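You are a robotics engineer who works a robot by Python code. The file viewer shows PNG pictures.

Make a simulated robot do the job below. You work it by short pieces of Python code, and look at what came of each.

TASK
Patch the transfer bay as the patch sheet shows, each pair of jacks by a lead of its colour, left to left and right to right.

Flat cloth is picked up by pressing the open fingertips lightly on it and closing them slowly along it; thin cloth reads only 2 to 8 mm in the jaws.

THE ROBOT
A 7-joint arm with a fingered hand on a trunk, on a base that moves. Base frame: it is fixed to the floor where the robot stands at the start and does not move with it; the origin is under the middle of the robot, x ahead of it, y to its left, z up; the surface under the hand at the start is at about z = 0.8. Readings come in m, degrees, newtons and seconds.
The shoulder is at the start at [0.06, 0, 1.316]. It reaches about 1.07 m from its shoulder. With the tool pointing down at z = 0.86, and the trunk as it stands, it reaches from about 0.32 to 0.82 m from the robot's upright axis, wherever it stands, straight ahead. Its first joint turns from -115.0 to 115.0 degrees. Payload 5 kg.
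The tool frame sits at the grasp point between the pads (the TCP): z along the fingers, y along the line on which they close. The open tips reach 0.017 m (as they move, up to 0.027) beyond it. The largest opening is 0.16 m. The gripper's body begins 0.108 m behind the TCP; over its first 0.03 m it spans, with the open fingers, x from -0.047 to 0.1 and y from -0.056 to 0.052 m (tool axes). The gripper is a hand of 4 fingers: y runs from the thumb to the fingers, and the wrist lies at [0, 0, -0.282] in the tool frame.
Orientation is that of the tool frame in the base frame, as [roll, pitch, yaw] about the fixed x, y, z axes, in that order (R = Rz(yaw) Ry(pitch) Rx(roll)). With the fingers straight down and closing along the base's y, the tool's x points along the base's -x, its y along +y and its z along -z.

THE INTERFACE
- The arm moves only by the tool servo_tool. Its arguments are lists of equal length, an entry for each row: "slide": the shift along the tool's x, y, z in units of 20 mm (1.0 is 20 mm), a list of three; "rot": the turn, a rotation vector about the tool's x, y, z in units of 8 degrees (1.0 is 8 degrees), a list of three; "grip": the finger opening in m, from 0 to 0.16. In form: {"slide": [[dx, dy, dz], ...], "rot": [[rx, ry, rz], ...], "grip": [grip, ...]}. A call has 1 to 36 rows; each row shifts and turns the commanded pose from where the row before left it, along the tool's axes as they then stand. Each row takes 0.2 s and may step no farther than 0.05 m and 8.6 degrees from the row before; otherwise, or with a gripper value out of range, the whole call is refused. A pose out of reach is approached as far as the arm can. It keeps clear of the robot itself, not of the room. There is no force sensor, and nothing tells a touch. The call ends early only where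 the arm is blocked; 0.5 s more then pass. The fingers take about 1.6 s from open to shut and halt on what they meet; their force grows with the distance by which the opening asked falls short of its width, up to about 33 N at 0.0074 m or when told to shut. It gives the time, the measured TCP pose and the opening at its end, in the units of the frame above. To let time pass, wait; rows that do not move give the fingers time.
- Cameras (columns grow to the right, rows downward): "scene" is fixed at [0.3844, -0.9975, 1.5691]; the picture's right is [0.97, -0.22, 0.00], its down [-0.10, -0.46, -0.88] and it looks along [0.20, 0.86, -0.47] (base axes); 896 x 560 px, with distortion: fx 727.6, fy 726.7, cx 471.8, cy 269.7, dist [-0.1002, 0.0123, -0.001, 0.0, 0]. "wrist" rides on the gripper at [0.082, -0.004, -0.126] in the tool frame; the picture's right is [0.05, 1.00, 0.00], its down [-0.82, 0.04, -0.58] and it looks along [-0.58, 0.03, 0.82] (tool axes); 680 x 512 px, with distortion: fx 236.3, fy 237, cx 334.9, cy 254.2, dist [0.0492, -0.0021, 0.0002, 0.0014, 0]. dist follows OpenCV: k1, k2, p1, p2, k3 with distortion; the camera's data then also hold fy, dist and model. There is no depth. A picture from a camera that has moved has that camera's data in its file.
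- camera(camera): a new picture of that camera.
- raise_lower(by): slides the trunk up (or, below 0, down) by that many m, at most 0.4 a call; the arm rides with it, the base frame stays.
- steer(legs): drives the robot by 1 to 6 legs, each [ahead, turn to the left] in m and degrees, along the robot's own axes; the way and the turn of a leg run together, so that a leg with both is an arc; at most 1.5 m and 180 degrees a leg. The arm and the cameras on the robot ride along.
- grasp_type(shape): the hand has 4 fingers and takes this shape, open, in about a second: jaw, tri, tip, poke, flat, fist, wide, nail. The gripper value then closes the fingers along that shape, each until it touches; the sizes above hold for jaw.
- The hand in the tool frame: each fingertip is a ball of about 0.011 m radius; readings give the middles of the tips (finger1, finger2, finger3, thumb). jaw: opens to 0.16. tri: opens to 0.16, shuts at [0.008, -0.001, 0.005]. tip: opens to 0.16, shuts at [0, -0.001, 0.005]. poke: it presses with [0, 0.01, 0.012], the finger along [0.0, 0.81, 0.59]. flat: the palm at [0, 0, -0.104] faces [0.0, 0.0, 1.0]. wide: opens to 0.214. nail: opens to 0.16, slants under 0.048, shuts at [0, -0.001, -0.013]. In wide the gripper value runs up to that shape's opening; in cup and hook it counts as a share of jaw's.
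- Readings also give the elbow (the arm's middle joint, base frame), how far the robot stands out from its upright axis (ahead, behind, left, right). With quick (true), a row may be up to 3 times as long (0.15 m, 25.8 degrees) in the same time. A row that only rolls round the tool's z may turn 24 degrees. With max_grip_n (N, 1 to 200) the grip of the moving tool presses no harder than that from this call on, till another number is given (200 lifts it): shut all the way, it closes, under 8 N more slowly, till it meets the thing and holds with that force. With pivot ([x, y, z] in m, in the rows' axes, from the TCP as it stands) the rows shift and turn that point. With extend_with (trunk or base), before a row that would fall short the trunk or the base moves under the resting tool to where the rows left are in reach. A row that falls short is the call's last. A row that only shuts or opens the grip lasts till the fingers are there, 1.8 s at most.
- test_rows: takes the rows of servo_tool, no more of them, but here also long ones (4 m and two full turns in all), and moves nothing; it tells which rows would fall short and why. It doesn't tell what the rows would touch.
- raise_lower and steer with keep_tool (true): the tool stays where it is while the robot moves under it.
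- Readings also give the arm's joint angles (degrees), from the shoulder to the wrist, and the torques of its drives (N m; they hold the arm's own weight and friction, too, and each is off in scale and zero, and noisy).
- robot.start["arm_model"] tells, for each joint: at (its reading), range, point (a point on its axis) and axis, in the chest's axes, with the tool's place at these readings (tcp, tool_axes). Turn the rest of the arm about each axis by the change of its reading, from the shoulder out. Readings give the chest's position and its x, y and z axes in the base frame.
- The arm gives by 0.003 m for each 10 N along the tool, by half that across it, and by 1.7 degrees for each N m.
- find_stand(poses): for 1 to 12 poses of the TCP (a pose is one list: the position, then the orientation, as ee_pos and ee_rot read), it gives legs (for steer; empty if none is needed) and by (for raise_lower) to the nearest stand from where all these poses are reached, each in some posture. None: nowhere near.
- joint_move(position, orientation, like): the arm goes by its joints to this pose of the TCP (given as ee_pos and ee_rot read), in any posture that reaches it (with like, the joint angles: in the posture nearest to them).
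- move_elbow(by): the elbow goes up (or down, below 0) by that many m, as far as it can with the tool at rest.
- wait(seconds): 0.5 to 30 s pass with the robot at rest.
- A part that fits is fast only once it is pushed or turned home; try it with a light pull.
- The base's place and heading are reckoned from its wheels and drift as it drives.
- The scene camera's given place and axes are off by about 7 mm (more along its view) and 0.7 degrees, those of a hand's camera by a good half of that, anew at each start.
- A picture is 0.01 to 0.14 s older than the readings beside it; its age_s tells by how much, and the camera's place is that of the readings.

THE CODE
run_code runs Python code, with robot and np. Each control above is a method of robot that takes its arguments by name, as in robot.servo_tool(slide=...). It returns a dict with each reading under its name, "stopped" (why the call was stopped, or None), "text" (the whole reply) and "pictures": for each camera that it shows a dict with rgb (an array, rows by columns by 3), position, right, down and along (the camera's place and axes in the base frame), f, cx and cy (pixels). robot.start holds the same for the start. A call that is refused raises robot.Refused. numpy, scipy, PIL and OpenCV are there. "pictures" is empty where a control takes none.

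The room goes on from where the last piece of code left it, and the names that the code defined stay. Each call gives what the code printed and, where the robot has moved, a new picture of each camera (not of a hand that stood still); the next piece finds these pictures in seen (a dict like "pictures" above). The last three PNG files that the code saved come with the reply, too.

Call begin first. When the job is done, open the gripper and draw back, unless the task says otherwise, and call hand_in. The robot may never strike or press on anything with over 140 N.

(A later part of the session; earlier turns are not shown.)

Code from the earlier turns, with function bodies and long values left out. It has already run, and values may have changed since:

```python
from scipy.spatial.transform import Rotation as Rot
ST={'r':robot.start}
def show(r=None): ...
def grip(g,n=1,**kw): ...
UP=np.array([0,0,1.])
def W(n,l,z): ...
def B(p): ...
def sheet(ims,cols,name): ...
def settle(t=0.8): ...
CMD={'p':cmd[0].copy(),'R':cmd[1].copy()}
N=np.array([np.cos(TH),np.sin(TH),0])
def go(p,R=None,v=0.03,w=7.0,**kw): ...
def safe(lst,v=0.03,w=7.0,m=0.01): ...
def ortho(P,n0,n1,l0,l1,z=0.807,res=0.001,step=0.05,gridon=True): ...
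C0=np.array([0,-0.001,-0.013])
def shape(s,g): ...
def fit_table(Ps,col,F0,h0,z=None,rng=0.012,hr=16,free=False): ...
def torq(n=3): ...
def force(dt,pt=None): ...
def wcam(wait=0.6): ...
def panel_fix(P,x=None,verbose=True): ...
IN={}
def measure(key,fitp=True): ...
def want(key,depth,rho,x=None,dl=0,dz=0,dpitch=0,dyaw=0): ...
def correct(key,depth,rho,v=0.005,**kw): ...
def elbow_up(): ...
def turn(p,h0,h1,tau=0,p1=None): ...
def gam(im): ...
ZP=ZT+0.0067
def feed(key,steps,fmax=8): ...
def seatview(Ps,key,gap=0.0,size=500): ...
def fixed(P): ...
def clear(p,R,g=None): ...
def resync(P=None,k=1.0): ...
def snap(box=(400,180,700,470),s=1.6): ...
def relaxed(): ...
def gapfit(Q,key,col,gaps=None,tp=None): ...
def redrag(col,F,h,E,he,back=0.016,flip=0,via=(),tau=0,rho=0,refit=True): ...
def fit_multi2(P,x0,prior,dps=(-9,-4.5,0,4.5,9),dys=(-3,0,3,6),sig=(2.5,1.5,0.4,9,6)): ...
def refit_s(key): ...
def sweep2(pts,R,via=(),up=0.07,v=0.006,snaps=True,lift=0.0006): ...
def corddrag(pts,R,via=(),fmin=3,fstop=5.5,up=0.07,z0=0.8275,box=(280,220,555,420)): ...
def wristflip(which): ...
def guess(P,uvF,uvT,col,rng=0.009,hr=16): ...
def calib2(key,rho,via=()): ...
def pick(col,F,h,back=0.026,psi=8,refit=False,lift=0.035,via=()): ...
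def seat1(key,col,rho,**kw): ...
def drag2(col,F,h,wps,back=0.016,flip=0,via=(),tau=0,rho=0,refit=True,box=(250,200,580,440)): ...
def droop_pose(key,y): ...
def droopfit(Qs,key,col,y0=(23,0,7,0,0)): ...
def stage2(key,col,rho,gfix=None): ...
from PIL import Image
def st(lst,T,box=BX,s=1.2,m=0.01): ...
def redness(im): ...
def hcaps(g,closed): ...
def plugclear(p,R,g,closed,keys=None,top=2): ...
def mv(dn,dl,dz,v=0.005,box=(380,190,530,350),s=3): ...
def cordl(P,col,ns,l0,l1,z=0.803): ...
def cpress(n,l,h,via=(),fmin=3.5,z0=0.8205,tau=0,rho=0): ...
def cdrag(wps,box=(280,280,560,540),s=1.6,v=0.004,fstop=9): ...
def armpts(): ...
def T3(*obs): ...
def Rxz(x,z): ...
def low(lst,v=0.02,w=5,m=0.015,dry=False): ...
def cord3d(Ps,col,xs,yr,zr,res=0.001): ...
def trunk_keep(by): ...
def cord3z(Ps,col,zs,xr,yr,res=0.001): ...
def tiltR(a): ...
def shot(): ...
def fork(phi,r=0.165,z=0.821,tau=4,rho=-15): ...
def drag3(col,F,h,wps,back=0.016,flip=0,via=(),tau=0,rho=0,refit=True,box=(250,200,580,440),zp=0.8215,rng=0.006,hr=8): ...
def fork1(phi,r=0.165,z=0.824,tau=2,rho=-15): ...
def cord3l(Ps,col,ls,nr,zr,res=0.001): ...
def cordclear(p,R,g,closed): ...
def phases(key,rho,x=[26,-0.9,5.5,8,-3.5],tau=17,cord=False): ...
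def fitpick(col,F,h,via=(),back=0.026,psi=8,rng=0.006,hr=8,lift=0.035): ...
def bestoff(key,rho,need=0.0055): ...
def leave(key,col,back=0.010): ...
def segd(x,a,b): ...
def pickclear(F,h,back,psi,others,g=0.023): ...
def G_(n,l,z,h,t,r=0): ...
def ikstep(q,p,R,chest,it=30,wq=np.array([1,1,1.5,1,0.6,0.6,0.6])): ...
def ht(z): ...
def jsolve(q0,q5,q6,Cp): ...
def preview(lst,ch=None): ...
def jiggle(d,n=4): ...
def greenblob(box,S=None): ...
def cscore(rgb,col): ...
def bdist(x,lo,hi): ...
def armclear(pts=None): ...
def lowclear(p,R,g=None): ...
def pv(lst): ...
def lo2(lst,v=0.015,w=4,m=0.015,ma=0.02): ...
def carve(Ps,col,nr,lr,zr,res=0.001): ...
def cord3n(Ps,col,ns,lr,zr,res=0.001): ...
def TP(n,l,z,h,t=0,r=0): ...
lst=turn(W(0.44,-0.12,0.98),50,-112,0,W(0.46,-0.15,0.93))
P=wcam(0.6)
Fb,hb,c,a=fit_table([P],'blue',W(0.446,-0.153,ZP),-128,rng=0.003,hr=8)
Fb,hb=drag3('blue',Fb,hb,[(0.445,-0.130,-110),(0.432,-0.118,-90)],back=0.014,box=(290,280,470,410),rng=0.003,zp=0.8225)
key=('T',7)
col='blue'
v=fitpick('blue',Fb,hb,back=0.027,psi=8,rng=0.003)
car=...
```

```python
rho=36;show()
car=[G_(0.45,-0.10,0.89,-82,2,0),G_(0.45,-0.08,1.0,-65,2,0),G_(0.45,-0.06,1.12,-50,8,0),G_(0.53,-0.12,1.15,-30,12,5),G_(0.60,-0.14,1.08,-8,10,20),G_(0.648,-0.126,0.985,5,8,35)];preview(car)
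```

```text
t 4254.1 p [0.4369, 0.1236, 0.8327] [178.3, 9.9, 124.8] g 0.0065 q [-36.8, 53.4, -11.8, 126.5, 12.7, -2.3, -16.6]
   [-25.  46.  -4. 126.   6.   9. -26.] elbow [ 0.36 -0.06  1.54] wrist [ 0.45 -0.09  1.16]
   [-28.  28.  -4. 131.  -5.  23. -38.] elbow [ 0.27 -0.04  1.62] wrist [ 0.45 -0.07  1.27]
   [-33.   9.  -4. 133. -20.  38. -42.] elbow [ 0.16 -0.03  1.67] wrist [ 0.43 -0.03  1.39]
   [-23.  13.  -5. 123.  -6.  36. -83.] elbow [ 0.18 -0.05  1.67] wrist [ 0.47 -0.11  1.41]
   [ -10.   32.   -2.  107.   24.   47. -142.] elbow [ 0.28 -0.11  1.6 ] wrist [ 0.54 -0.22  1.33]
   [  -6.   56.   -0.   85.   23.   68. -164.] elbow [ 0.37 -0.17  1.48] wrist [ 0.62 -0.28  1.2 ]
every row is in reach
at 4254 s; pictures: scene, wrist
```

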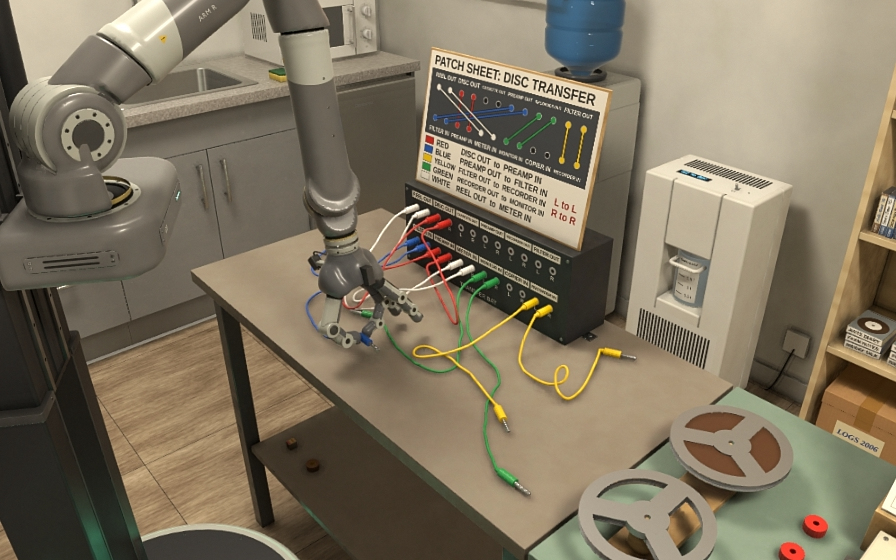

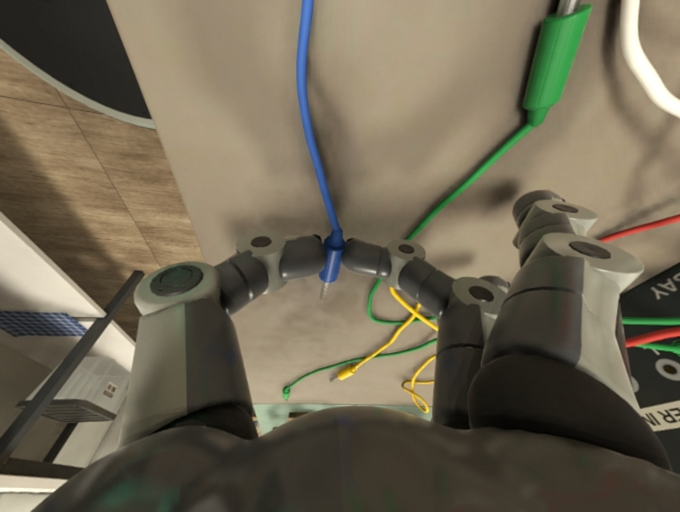

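```python
rho=32
car=[G_(0.44,-0.09,0.89,-82,2,0),G_(0.43,-0.04,1.0,-70,2,0),G_(0.44,-0.04,1.12,-52,8,0),G_(0.53,-0.12,1.15,-30,12,5),G_(0.60,-0.14,1.08,-8,10,20),G_(0.648,-0.126,0.985,5,8,31)]
BX=(270,90,530,380);sc=1.9;ims=[]
st(car[:2],2.8,BX,sc,m=0.002);st(car[2:3],2,BX,sc);st(car[3:4],2.2,BX,sc);sheet(ims,3,'v.png');show()
```

```text
w 0.0065 [ 0.43 -0.04  1.  ]
w 0.0065 [ 0.44 -0.04  1.12]
w 0.0065 [ 0.53 -0.12  1.15]
t 4261.8 p [0.5227, 0.1601, 1.1398] [174.7, 12.2, 178.4] g 0.0065 q [-26.0, 12.4, -7.9, 123.2, -4.8, 36.4, -83.4]
at 4262 s; pictures: scene, wrist, v.png
```

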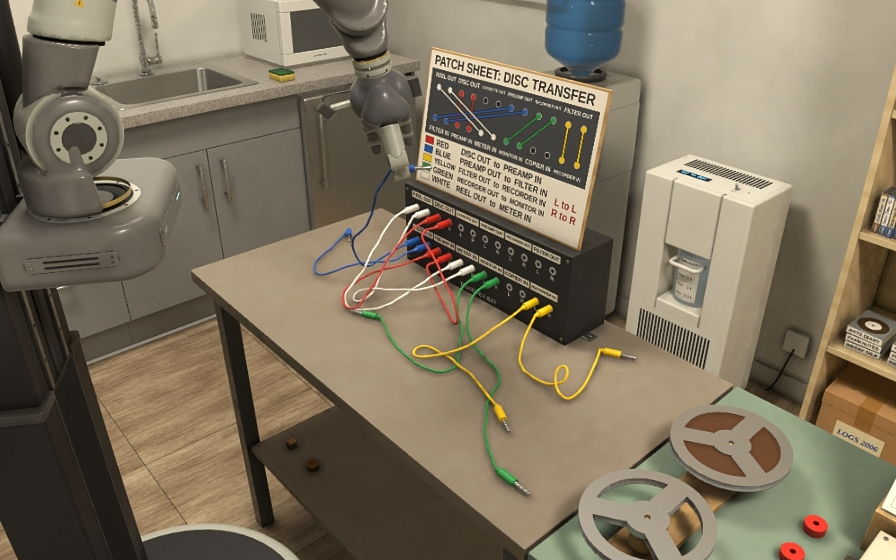

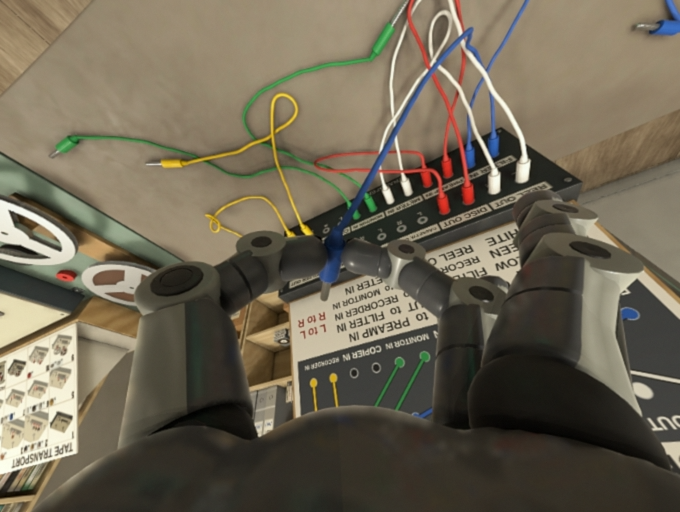

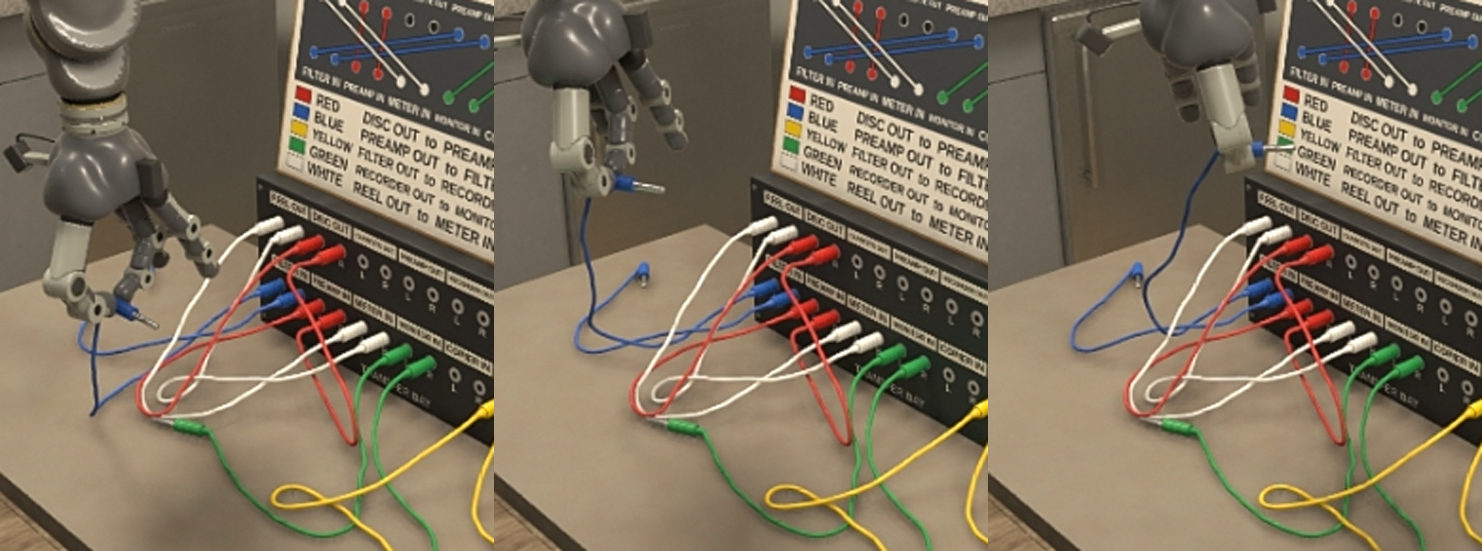

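```python
BX=(300,150,560,380);sc=2.2;ims=[]
st(car[4:5],2.4,BX,sc,m=0.004);st(car[5:],2.6,BX,sc,m=0.004);show()
v=calib2(key,rho);ims.append(snap(BX,sc));sheet(ims,3,'o.png'); sheet(v,4,'v.png'); print(IN['x'].round(2), IN['agree']);show()
```

```text
w 0.0065 [ 0.6  -0.14  1.08]
w 0.005 [ 0.648 -0.126  0.985]
t 4267.5 p [0.6209, 0.219, 0.9765] [148.6, 6.9, -149.5] g 0.005 q [2.0, 54.7, 13.4, 86.8, 11.2, 58.4, -150.7]
  cands [(50.2, 24.4, 2.1, -0.2), (50.1, 24.4, 2.1, -0.2), (49.9, 24.4, 2.1, -0.2), (49.2, 24.4, 2.1, -0.2), (49.1, 24.4, 2.1, -0.2), (49.0, 24.4, 2.1, -0.2)]
x [24.43 -0.53  6.26  2.09 -0.19] {0: (7.0, 0.1), 1: (4.0, 0.05), 2: (17.7, 0.07), 3: (11.0, 0.02), 4: (3.0, 0.15), 5: (8.0, -0.08)}
  cands [(53.5, 23.9, 1.4, -0.0), (53.3, 23.8, 1.4, 0.0), (53.3, 23.8, 1.4, 0.0), (53.3, 23.8, 1.4, 0.0), (53.3, 23.8, 1.4, 0.0), (52.9, 23.9, 1.5, 0.1)]
x [23.85 -1.03  6.22  1.4  -0.04] {0: (7.0, 0.18), 1: (6.0, 0.03), 2: (22.0, 0.3), 3: (11.0, -0.01), 4: (3.0, -0.06), 5: (9.0, -0.03)}
tip diff 0.9 w 0.0047
[24.14 -0.78  6.24  1.74 -0.11] True
t 4276.0 p [0.6482, 0.21, 0.9558] [147.4, 11.7, -151.1] g 0.0047 q [5.4, 58.5, 15.2, 84.6, 14.9, 54.7, -155.6]
at 4276 s; pictures: scene, wrist, o.png, v.png
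```

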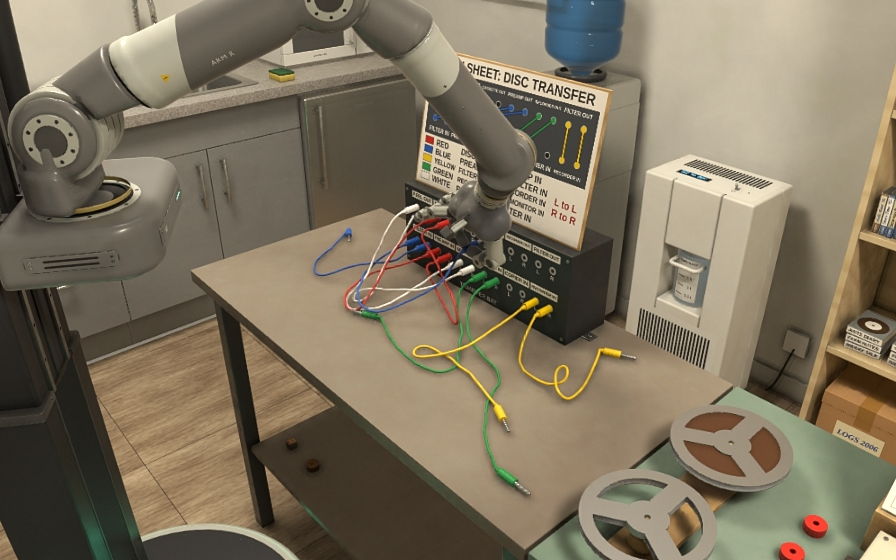

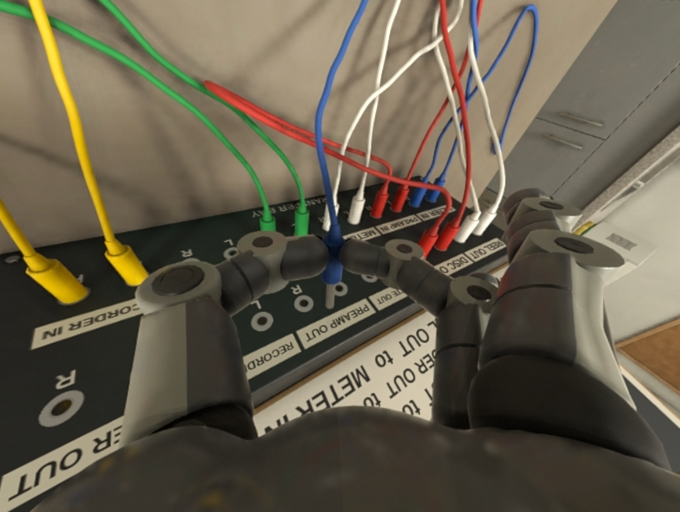

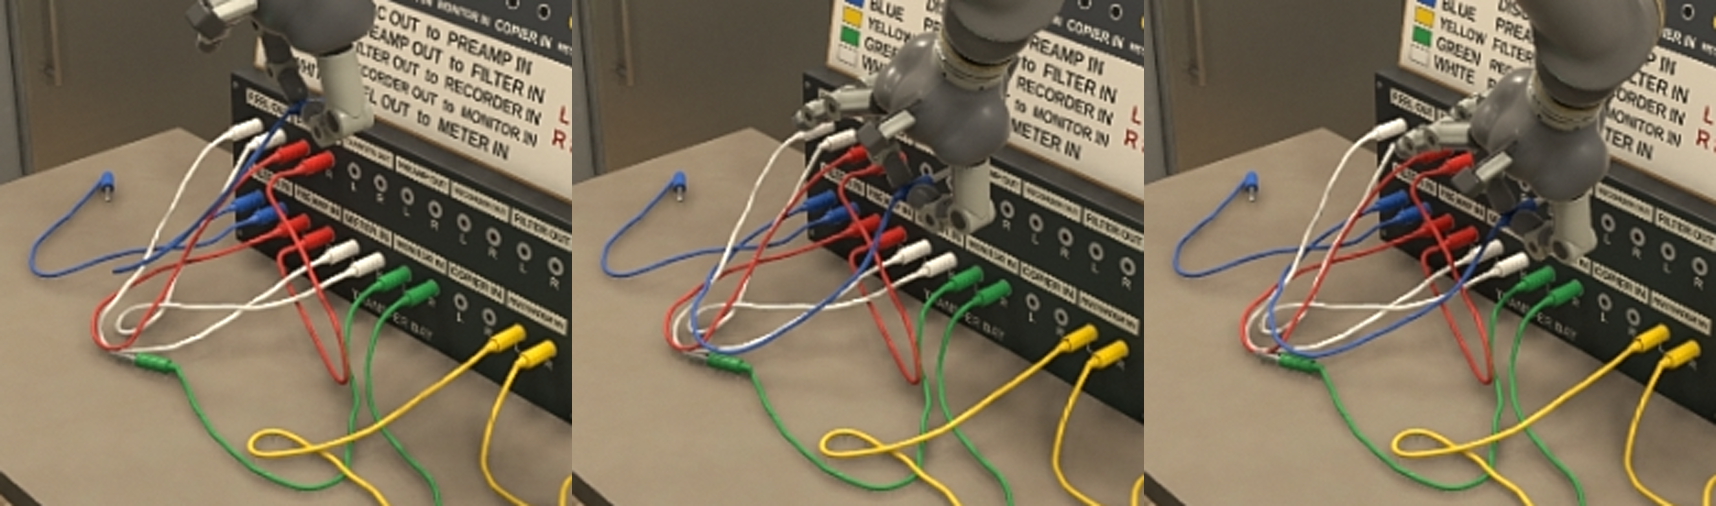

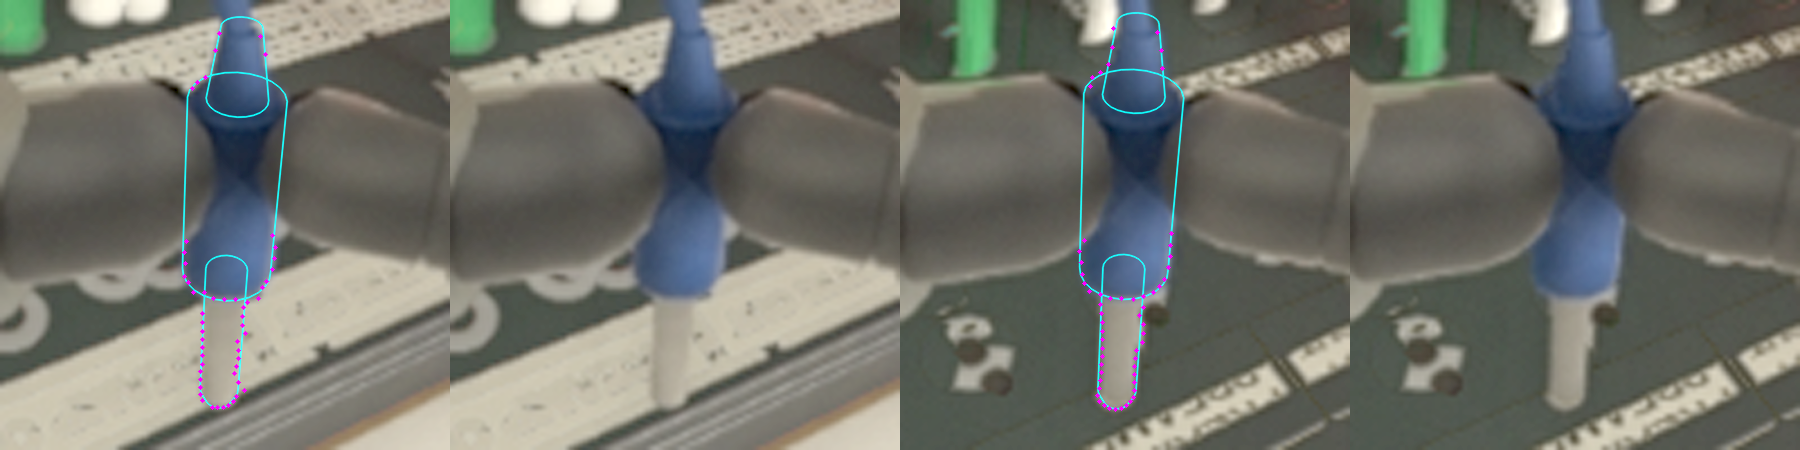

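```python
dp,dy=bestoff(key,rho)
ok,v=seat1(key,col,rho,dpitch=dp,dyaw=dy,yaw=-4.5,pitch=8); print(ok); sheet(v,4,'v.png')
```

```text
offsets (np.float64(0.0), np.float64(0.0), 6.8)
  rings T6 T8 T11  corr [-0.88  0.46  0.11] rms 0.04
  x [24.14 -0.78  6.24  1.74 -0.11] tip-hole [-12.23   2.78  -1.51] axis deg [ 0.  -0.1] 
  rings T6 T8 T11  corr [-0.74  0.94 -0.37] rms 0.03
  x [24.14 -0.78  6.24  1.74 -0.11] tip-hole [-1.97 -0.83  0.64] axis deg [0.  0.3] 
  rings T6 T8 T11  corr [-0.38  1.49 -0.93] rms 0.05
  x [24.14 -0.78  6.24  1.74 -0.11] tip-hole [-2.92 -0.07 -0.28] axis deg [ 0. -0.] 
  rings T6 T8 T11  corr [-0.74  0.83  0.38] rms 0.03
  x [24.14 -0.78  6.24  1.74 -0.11] tip-hole [ 1.59  0.07 -0.25] axis deg [ 0.  -0.2] 
force [ 0.2  0.  -0.2] 0.0047 clear [(11.2, 's3/bay'), (18.2, 'wr/sheet')]
  rings T6 T8 T11  corr [-0.85  1.11 -0.48] rms 0.05
  x [24.14 -0.78  6.24  1.74 -0.11] tip-hole [5.31 0.25 0.06] axis deg [ 0.1 -0.1] 
force [ 0.   0.3 -0.2] 0.0047 clear [(7.5, 's3/bay'), (14.3, 'wr/sheet')]
  rings T8 T11 B9 B10  corr [-0.31  0.66 -0.41] rms 0.07
  x [24.77 -0.78  6.24  8.   -4.5 ] tip-hole [ 7.84 -1.24 -0.74] axis deg [-0.4 -0.3] 
  rings T8 T11 B9 B10  corr [ 0.02  0.96 -0.53] rms 0.07
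  x [24.77 -0.78  6.24  8.   -4.5 ] tip-hole [ 8.1  -0.75 -1.72] axis deg [-0.4 -0.4] 
force [-4.2 -0.7  0.9] 0.0041 clear [(10.4, 's3/bay'), (28.5, 's3/sheet')]
  rings T8 T11 B9 B10  corr [-0.06  0.31 -0.49] rms 0.06
  x [24.77 -0.78  6.24  8.   -4.5 ] tip-hole [11.92 -1.48 -0.62] axis deg [-0.4 -0.3] 
force [-2.5 -0.4  0. ] 0.0037 clear [(6.7, 's3/bay'), (24.8, 's3/sheet')]
  rings T8 T11 B9 B10  corr [-1.37  0.74 -0.3 ] rms 0.05
  x [24.77 -0.78  6.24  8.   -4.5 ] tip-hole [13.43 -1.46 -0.88] axis deg [-0.5 -0.2] 
force [-2.5 -0.2 -0. ] 0.0037 clear [(5.1, 's3/bay'), (23.2, 's3/sheet')]
  rings T8 T11 B9 B10  corr [-1.37  0.74 -0.3 ] rms 0.05
gap 22.0
refit [18.2 -1.5  6.1  6.3 -2. ] 19.1 depth 6.9
  rings T8 B9 B10  corr [-0.    0.45 -0.81] rms 0.05
gapfit 21.5
True
at 4303 s; pictures: scene, wrist, v.png
```

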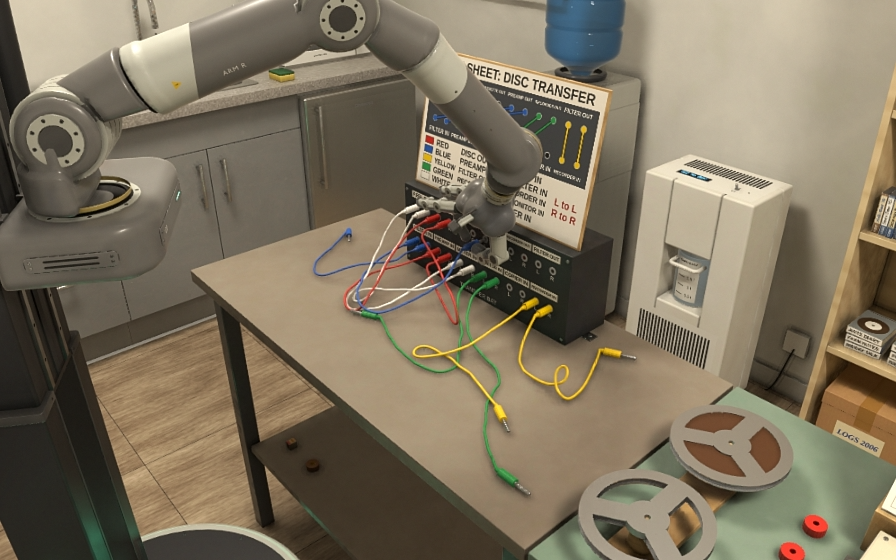

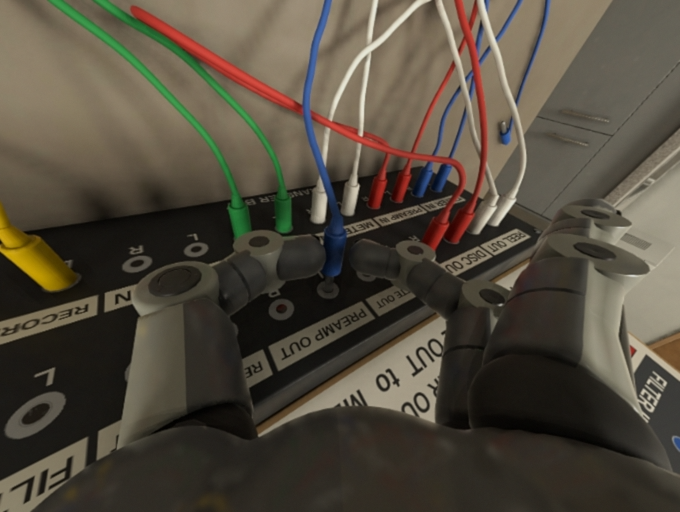

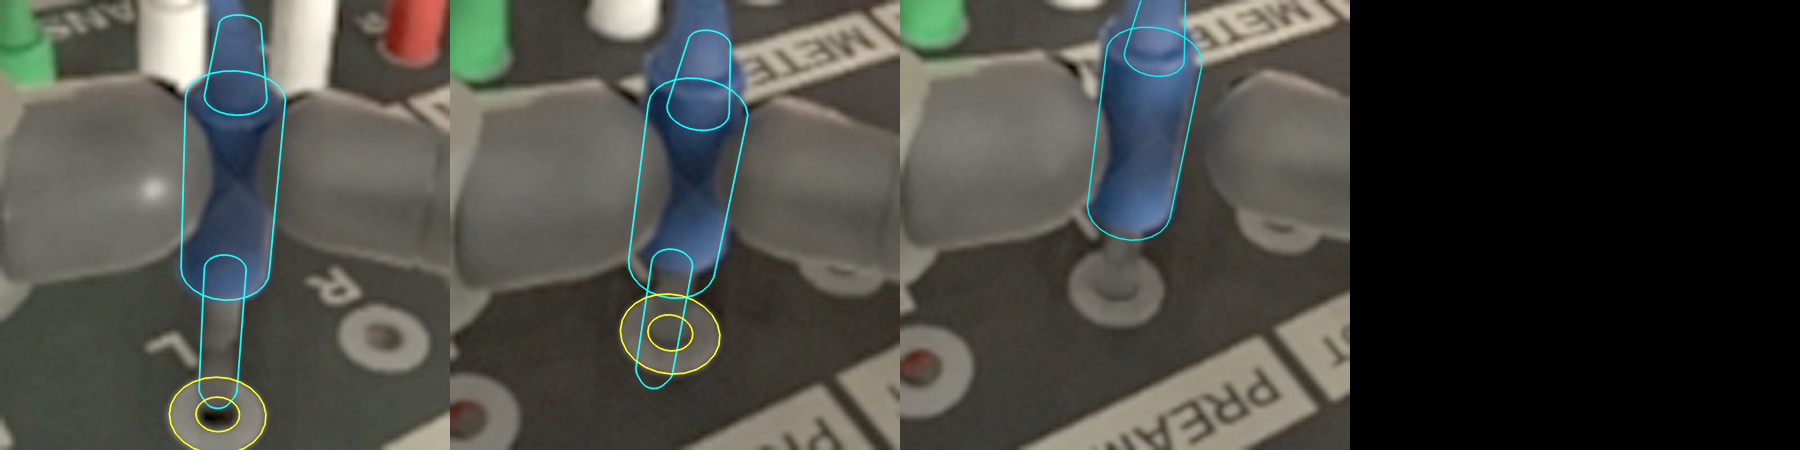

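```python
P=wcam(0.5); Q=fixed(P); y,ims=droopfit([Q],key,col,y0=(21,0,2,0,0)); sheet(ims,1,'v.png')
xr=np.array([27.5,-0.9,4.8,9,-3.5]);pp,RR=want(key,0.007,rho,x=xr,dpitch=y[2]);p,R,ks=panel_fix(P);print(B(pp+RR@C0-(p+R@C0))*1000,np.degrees(Rot.from_matrix(RR@R.T).as_rotvec()),clear(pp,RR)[0])
```

```text
rings T8 B9 B10  corr [ 0.01  0.43 -0.81] rms 0.05
droop [15.73 -8.55 13.3   0.19  0.11] -0.888
  rings T8 B9 B10  corr [ 0.01  0.43 -0.81] rms 0.05
[ -9.3586   1.2765 -13.6602] [  6.2045 -11.7671  -1.2121] (0.02981312151599526, 'thk/bay')
at 4303 s; pictures: scene, wrist, v.png
```

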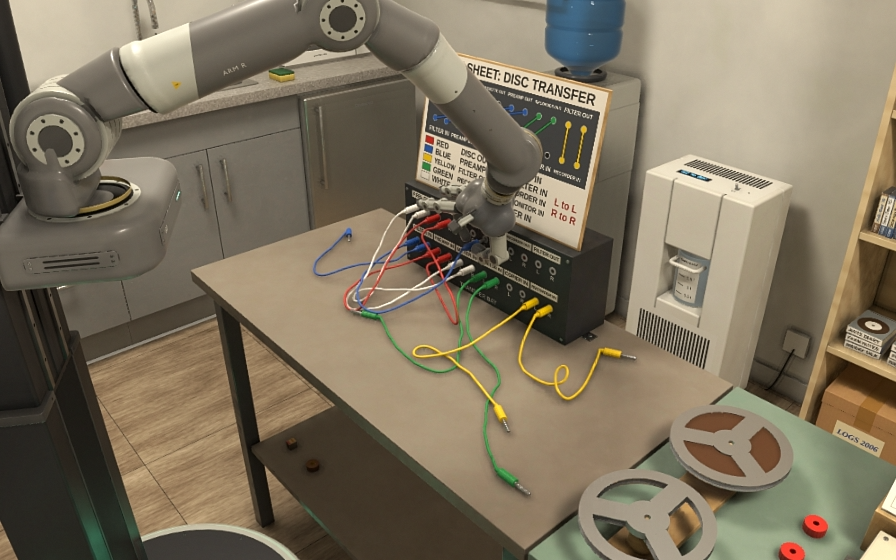

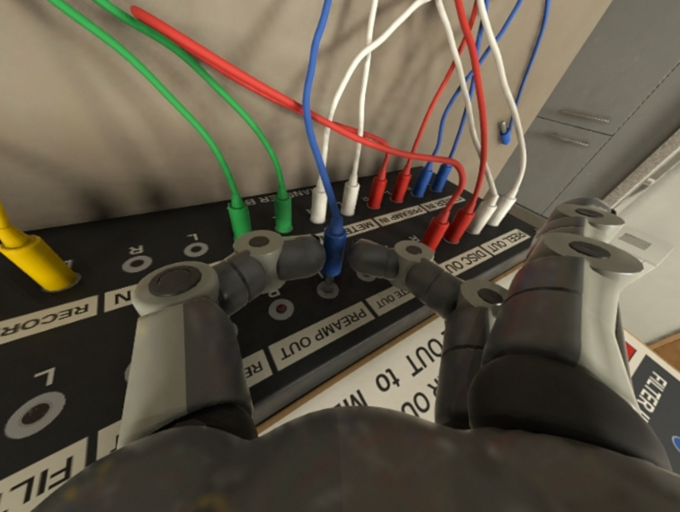

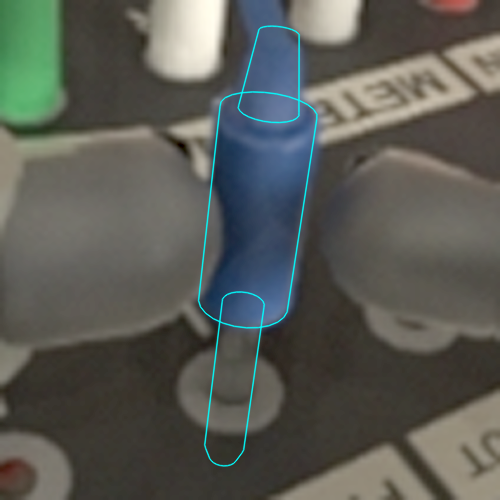

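```python
pp,RR=want(key,0.007,rho,x=xr,dpitch=1.5);off=p-CMD['p'];print(B(pp+RR@C0-(p+R@C0))*1000)
go(pp-off,RR,v=0.002,w=1);P=wcam(0.5);Q=fixed(P);print(gapfit(Q,key,col));v=seatview([Q],key,gap=0.0215,size=450)
grip(0.0,max_grip_n=5);settle(0.5);grip(0.0,max_grip_n=15);IN['x']=xr.copy();v.append(gam(measure(key,False)));x,d=refit_s(key);print(ST['r']['grip_width']);sheet(v,2,'v.png')
```

```text
[-9.8911  1.2202 -2.2159]
  rings T8 T11 B9 B10  corr [-0.41  1.31  0.13] rms 0.06
22.0
  rings T8 T11 B9 B10  corr [-0.69  1.17 -0.64] rms 0.07
  x [27.5 -0.9  4.8  9.  -3.5] tip-hole [ 6.25 -0.93 -0.21] axis deg [-0.   1.5] 
refit [25.  -0.6  4.8  4.7 -3.3] 22.4 depth 3.8
0.0042
at 4308 s; pictures: scene, wrist, v.png
```

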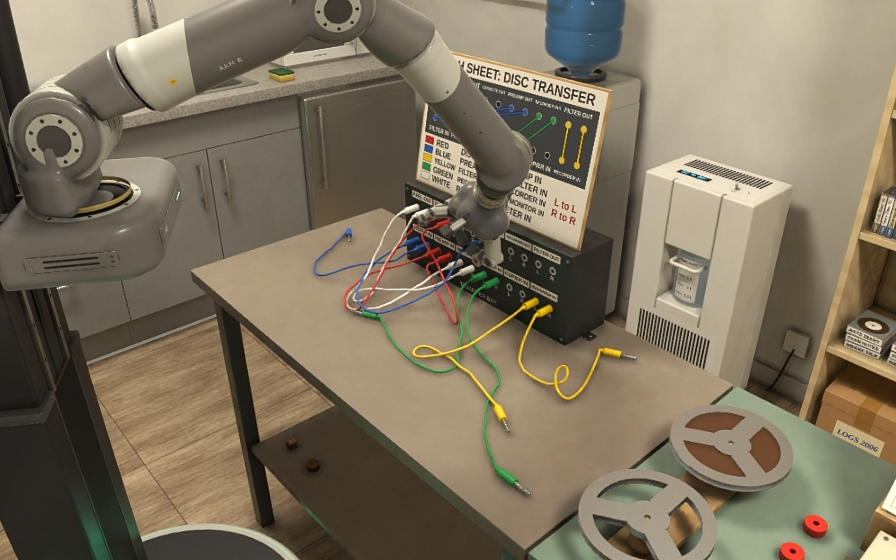

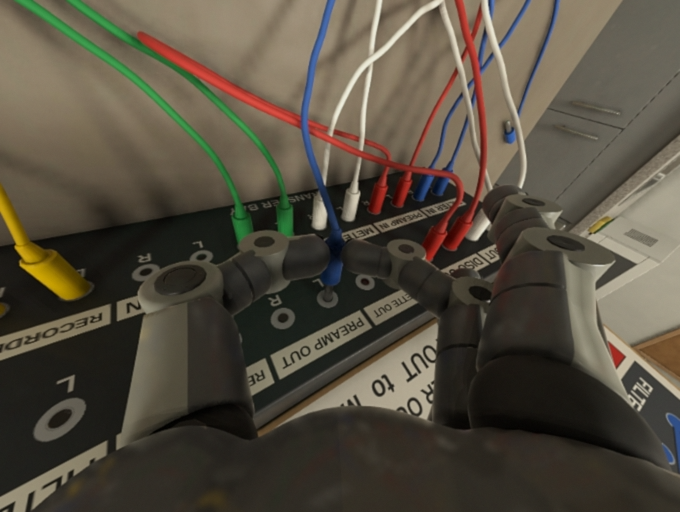

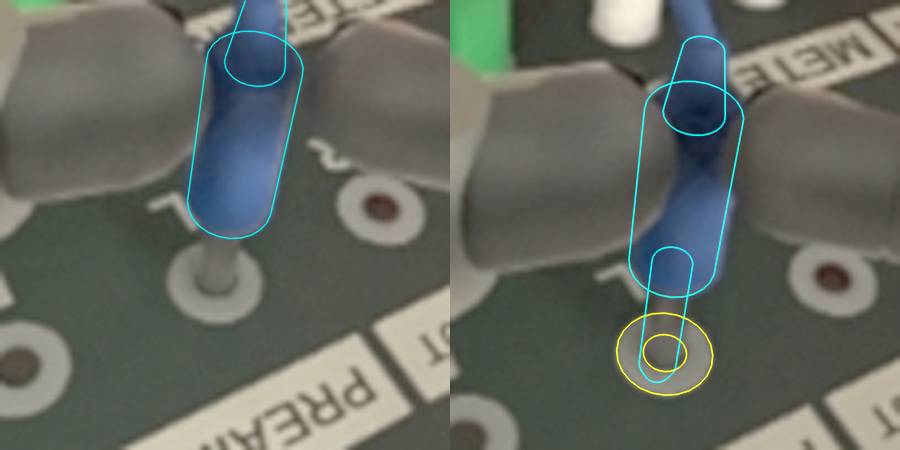

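```python
IN['t0']=torq(3);v=feed(key,[2,2,2,2],fmax=6.0);x,d=refit_s(key);print(gapfit(fixed(IN['P']),key,col));sheet([gam(i) for i in v],4,'v.png')
```

```text
rings T8 T11 B9 B10  corr [-1.04  0.64 -0.3 ] rms 0.07
  x [27.5 -0.9  4.8  9.  -3.5] tip-hole [ 6.55 -1.58  0.02] axis deg [-0.1  1.4] 
force [-4.5 -0.1  0. ] 0.0044 clear [(14.7, 's3/bay'), (32.8, 's3/sheet')]
  rings T8 T11 B9 B10  corr [ 0.02  0.67 -1.07] rms 0.09
  x [27.5 -0.9  4.8  9.  -3.5] tip-hole [ 8.04 -1.71 -0.49] axis deg [-0.1  1.3] 
force [-4.5 -0.2 -0.5] 0.0043 clear [(13.1, 's3/bay'), (31.2, 's3/sheet')]
  rings T8 T11 B9 B10  corr [ 0.2   1.14 -0.4 ] rms 0.07
  x [27.5 -0.9  4.8  9.  -3.5] tip-hole [10.36 -1.81  0.  ] axis deg [-0.3  1.4] 
force [-4.7 -0.9 -0.8] 0.0042 clear [(10.5, 's3/bay'), (28.6, 's3/sheet')]
  rings T8 T11 B9 B10  corr [-0.47  1.49 -1.03] rms 0.07
  x [27.5 -0.9  4.8  9.  -3.5] tip-hole [12.12 -2.11 -0.2 ] axis deg [-0.2  1.5] 
force [-4.5 -0.1 -1.3] 0.0044 clear [(9.0, 's3/bay'), (27.1, 's3/sheet')]
refit [20.8 -0.6  4.5  6.8 -1.7] 20.6 depth 5.4
  rings T8 T11 B9 B10  corr [-0.47  1.49 -1.03] rms 0.07
23.5
at 4319 s; pictures: scene, wrist, v.png
```

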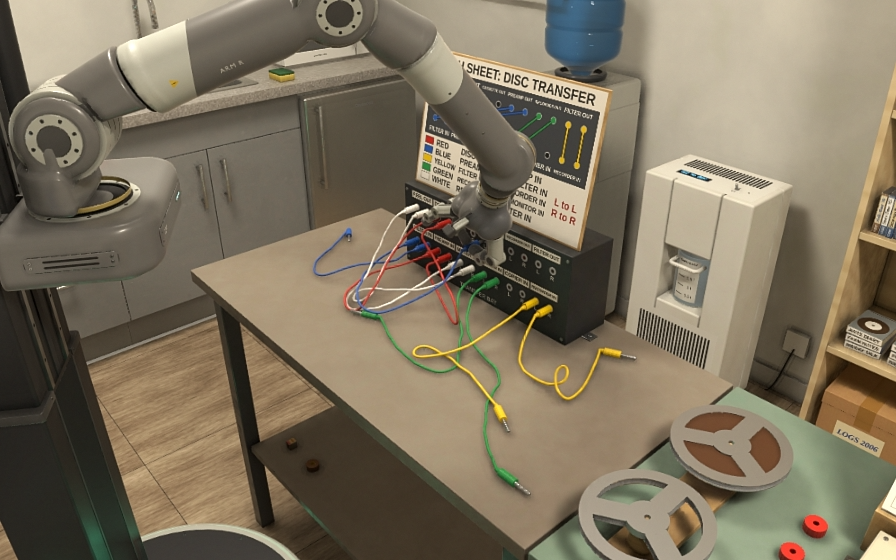

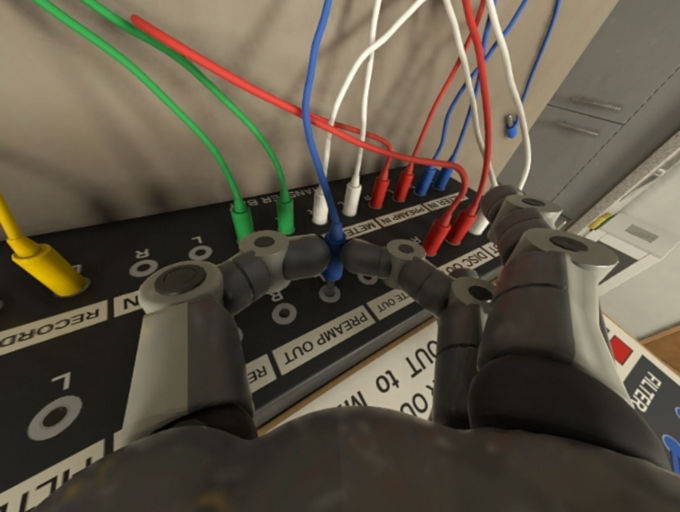

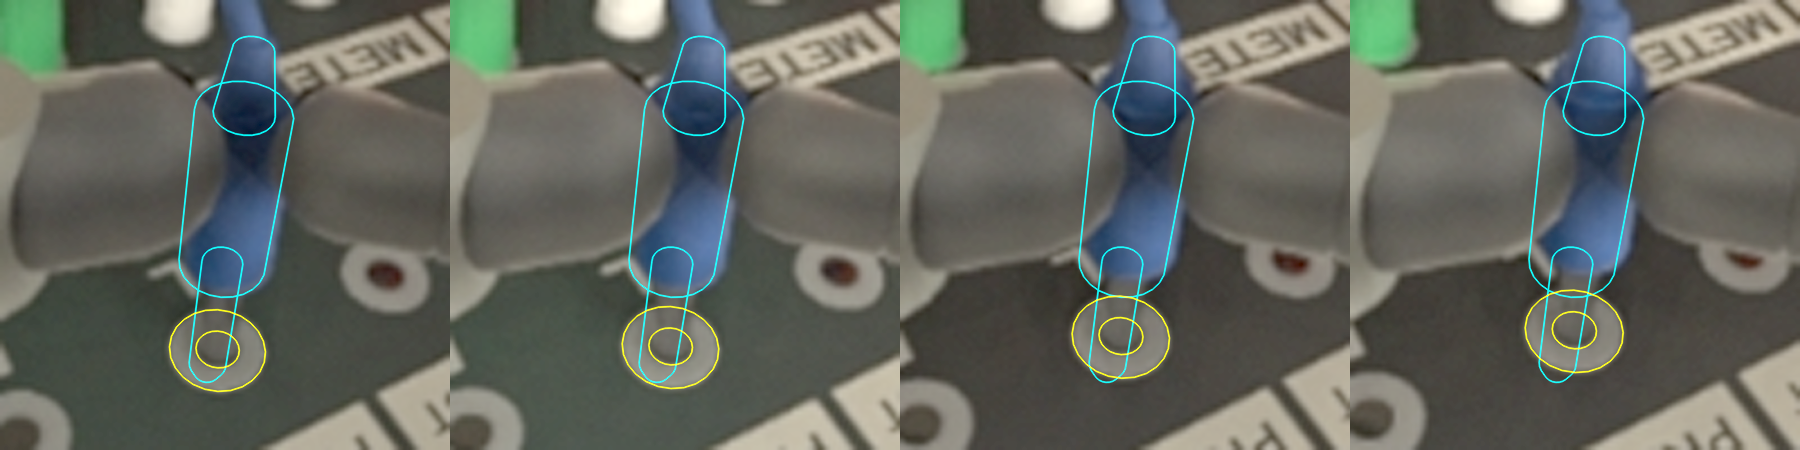

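```python
go(CMD['p']-N*0.001,v=0.002)
IN['x']=np.array([21.0,-0.8,5.8,9,-3.5]);v=[measure(key,False)]
for i in range(2):
    correct(key,IN['e'][0]*0.001,rho,v=0.0015);v.append(measure(key,False))
IN['t0']=torq(3);v+=feed(key,[1.5,1.5],fmax=6.5)[-1:];x,d=refit_s(key);print(gapfit(fixed(IN['P']),key,col));sheet([gam(i) for i in v],4,'v.png')
```

```text
rings T8 T11 B9 B10  corr [-0.39  1.52 -1.02] rms 0.06
  x [21.  -0.8  5.8  9.  -3.5] tip-hole [ 5.62 -1.35 -0.81] axis deg [-0.3  1.5] 
  rings T8 T11 B9 B10  corr [-0.13  0.14 -0.44] rms 0.07
  x [21.  -0.8  5.8  9.  -3.5] tip-hole [ 5.53 -0.62 -1.12] axis deg [-0.  -0.3] 
  rings T8 T11 B9 B10  corr [ 0.21  0.32 -0.91] rms 0.04
  x [21.  -0.8  5.8  9.  -3.5] tip-hole [ 5.77 -0.02  0.13] axis deg [0.  0.2] 
  rings T8 T11 B9 B10  corr [ 0.19  0.31 -0.88] rms 0.05
  x [21.  -0.8  5.8  9.  -3.5] tip-hole [ 5.91  0.01 -0.03] axis deg [0.  0.1] 
force [-2.3  0.   0.7] 0.0042 clear [(8.0, 's3/bay'), (26.1, 's3/sheet')]
  rings T8 T11 B9 B10  corr [-0.29  0.88 -0.38] rms 0.05
  x [21.  -0.8  5.8  9.  -3.5] tip-hole [ 6.4   0.09 -0.3 ] axis deg [-0.   0.1] 
force [-5.   0.3  0.2] 0.0042 clear [(7.3, 's3/bay'), (25.5, 's3/sheet')]
refit [21.1 -0.6  5.3  6.7 -3.7] 19.2 depth 6.5
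  rings T8 T11 B9 B10  corr [-0.29  0.88 -0.38] rms 0.05
22.5
at 4329 s; pictures: scene, wrist, v.png
```

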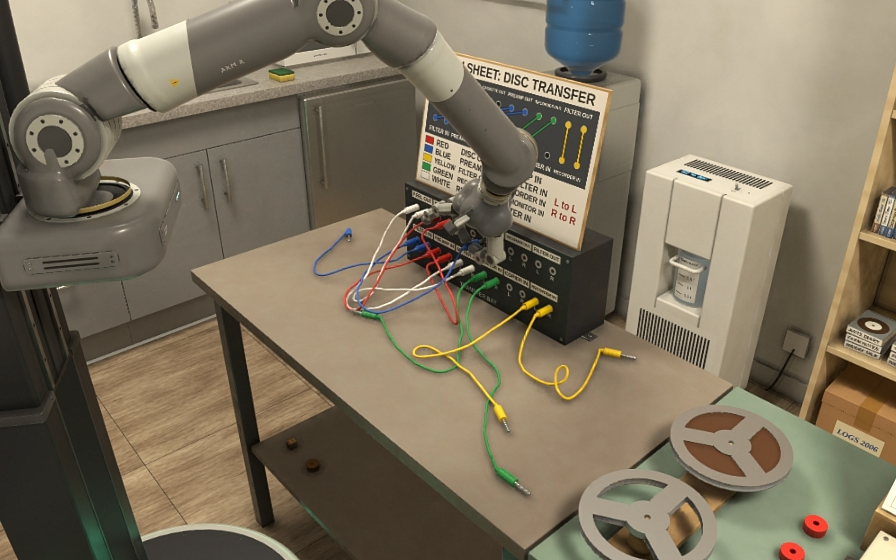

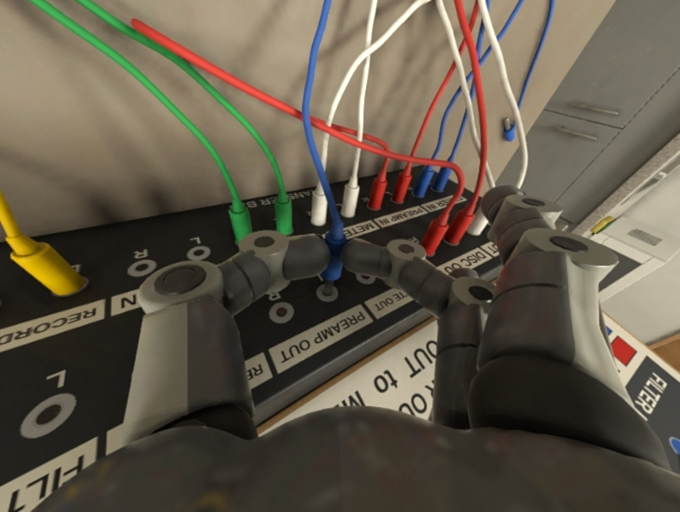

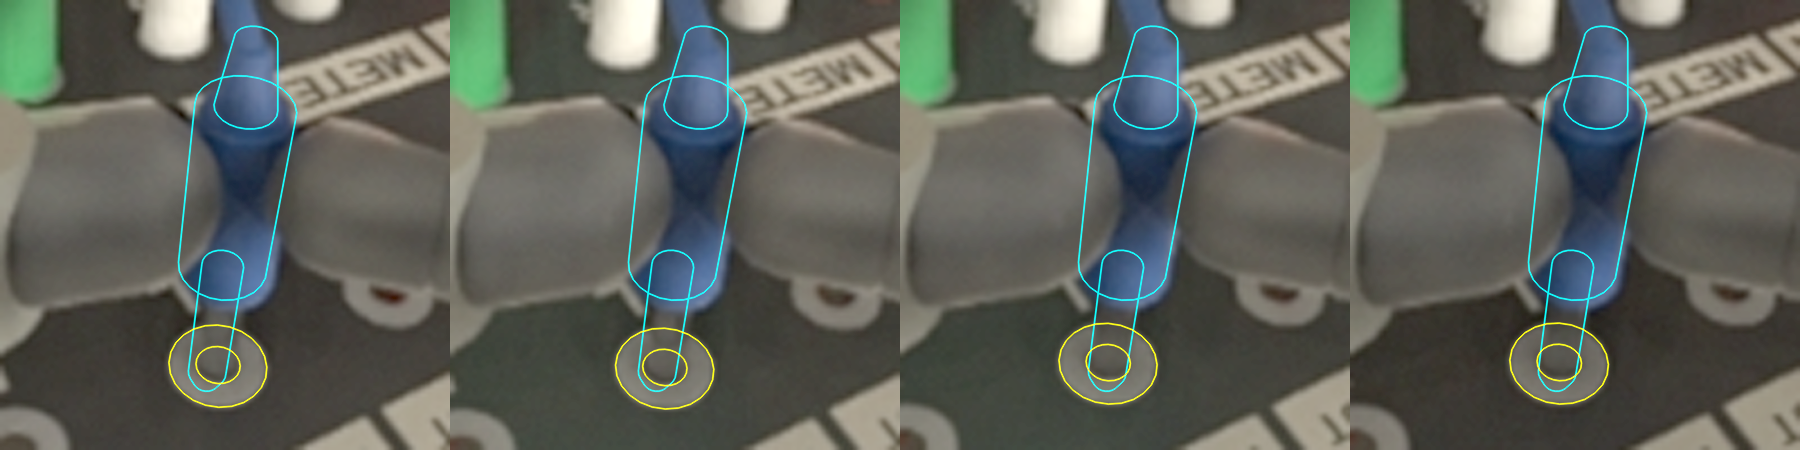

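```python
grip(0.0,max_grip_n=26);settle(0.6);print(ST['r']['grip_width']);v=[measure(key,False)];print(force(torq(2)-IN['t0']).round(1))
v+=feed(key,[1.2,1.2],fmax=9);x,d=refit_s(key);print(gapfit(fixed(IN['P']),key,col));sheet([gam(i) for i in v],4,'v.png')
```

```text
0.0038
  rings T8 T11 B9 B10  corr [-0.7   0.34  0.9 ] rms 0.05
  x [21.  -0.8  5.8  9.  -3.5] tip-hole [ 6.38 -0.19 -0.57] axis deg [-0.  0.] 
[-4.3 -1.2  0.9]
  rings T8 T11 B9 B10  corr [-0.64  0.32  0.92] rms 0.04
  x [21.  -0.8  5.8  9.  -3.5] tip-hole [ 6.76 -0.52 -0.18] axis deg [ 0. -0.] 
force [-5.7 -0.4  0.1] 0.0037 clear [(7.0, 's3/bay'), (25.1, 's3/sheet')]
  rings T8 T11 B9 B10  corr [-0.29  1.15 -1.21] rms 0.06
  x [21.  -0.8  5.8  9.  -3.5] tip-hole [10.7  -0.65  0.16] axis deg [0.1 0.1] 
force [-1.8 -0.3  2.1] 0.0032 clear [(3.3, 's3/bay'), (21.4, 's3/sheet')]
refit [20.8 -0.5  5.6 10.2 -2.9] 19.1 depth 10.5
  rings T8 T11 B9 B10  corr [-0.29  1.15 -1.21] rms 0.06
18.5
at 4336 s; pictures: scene, wrist, v.png
```

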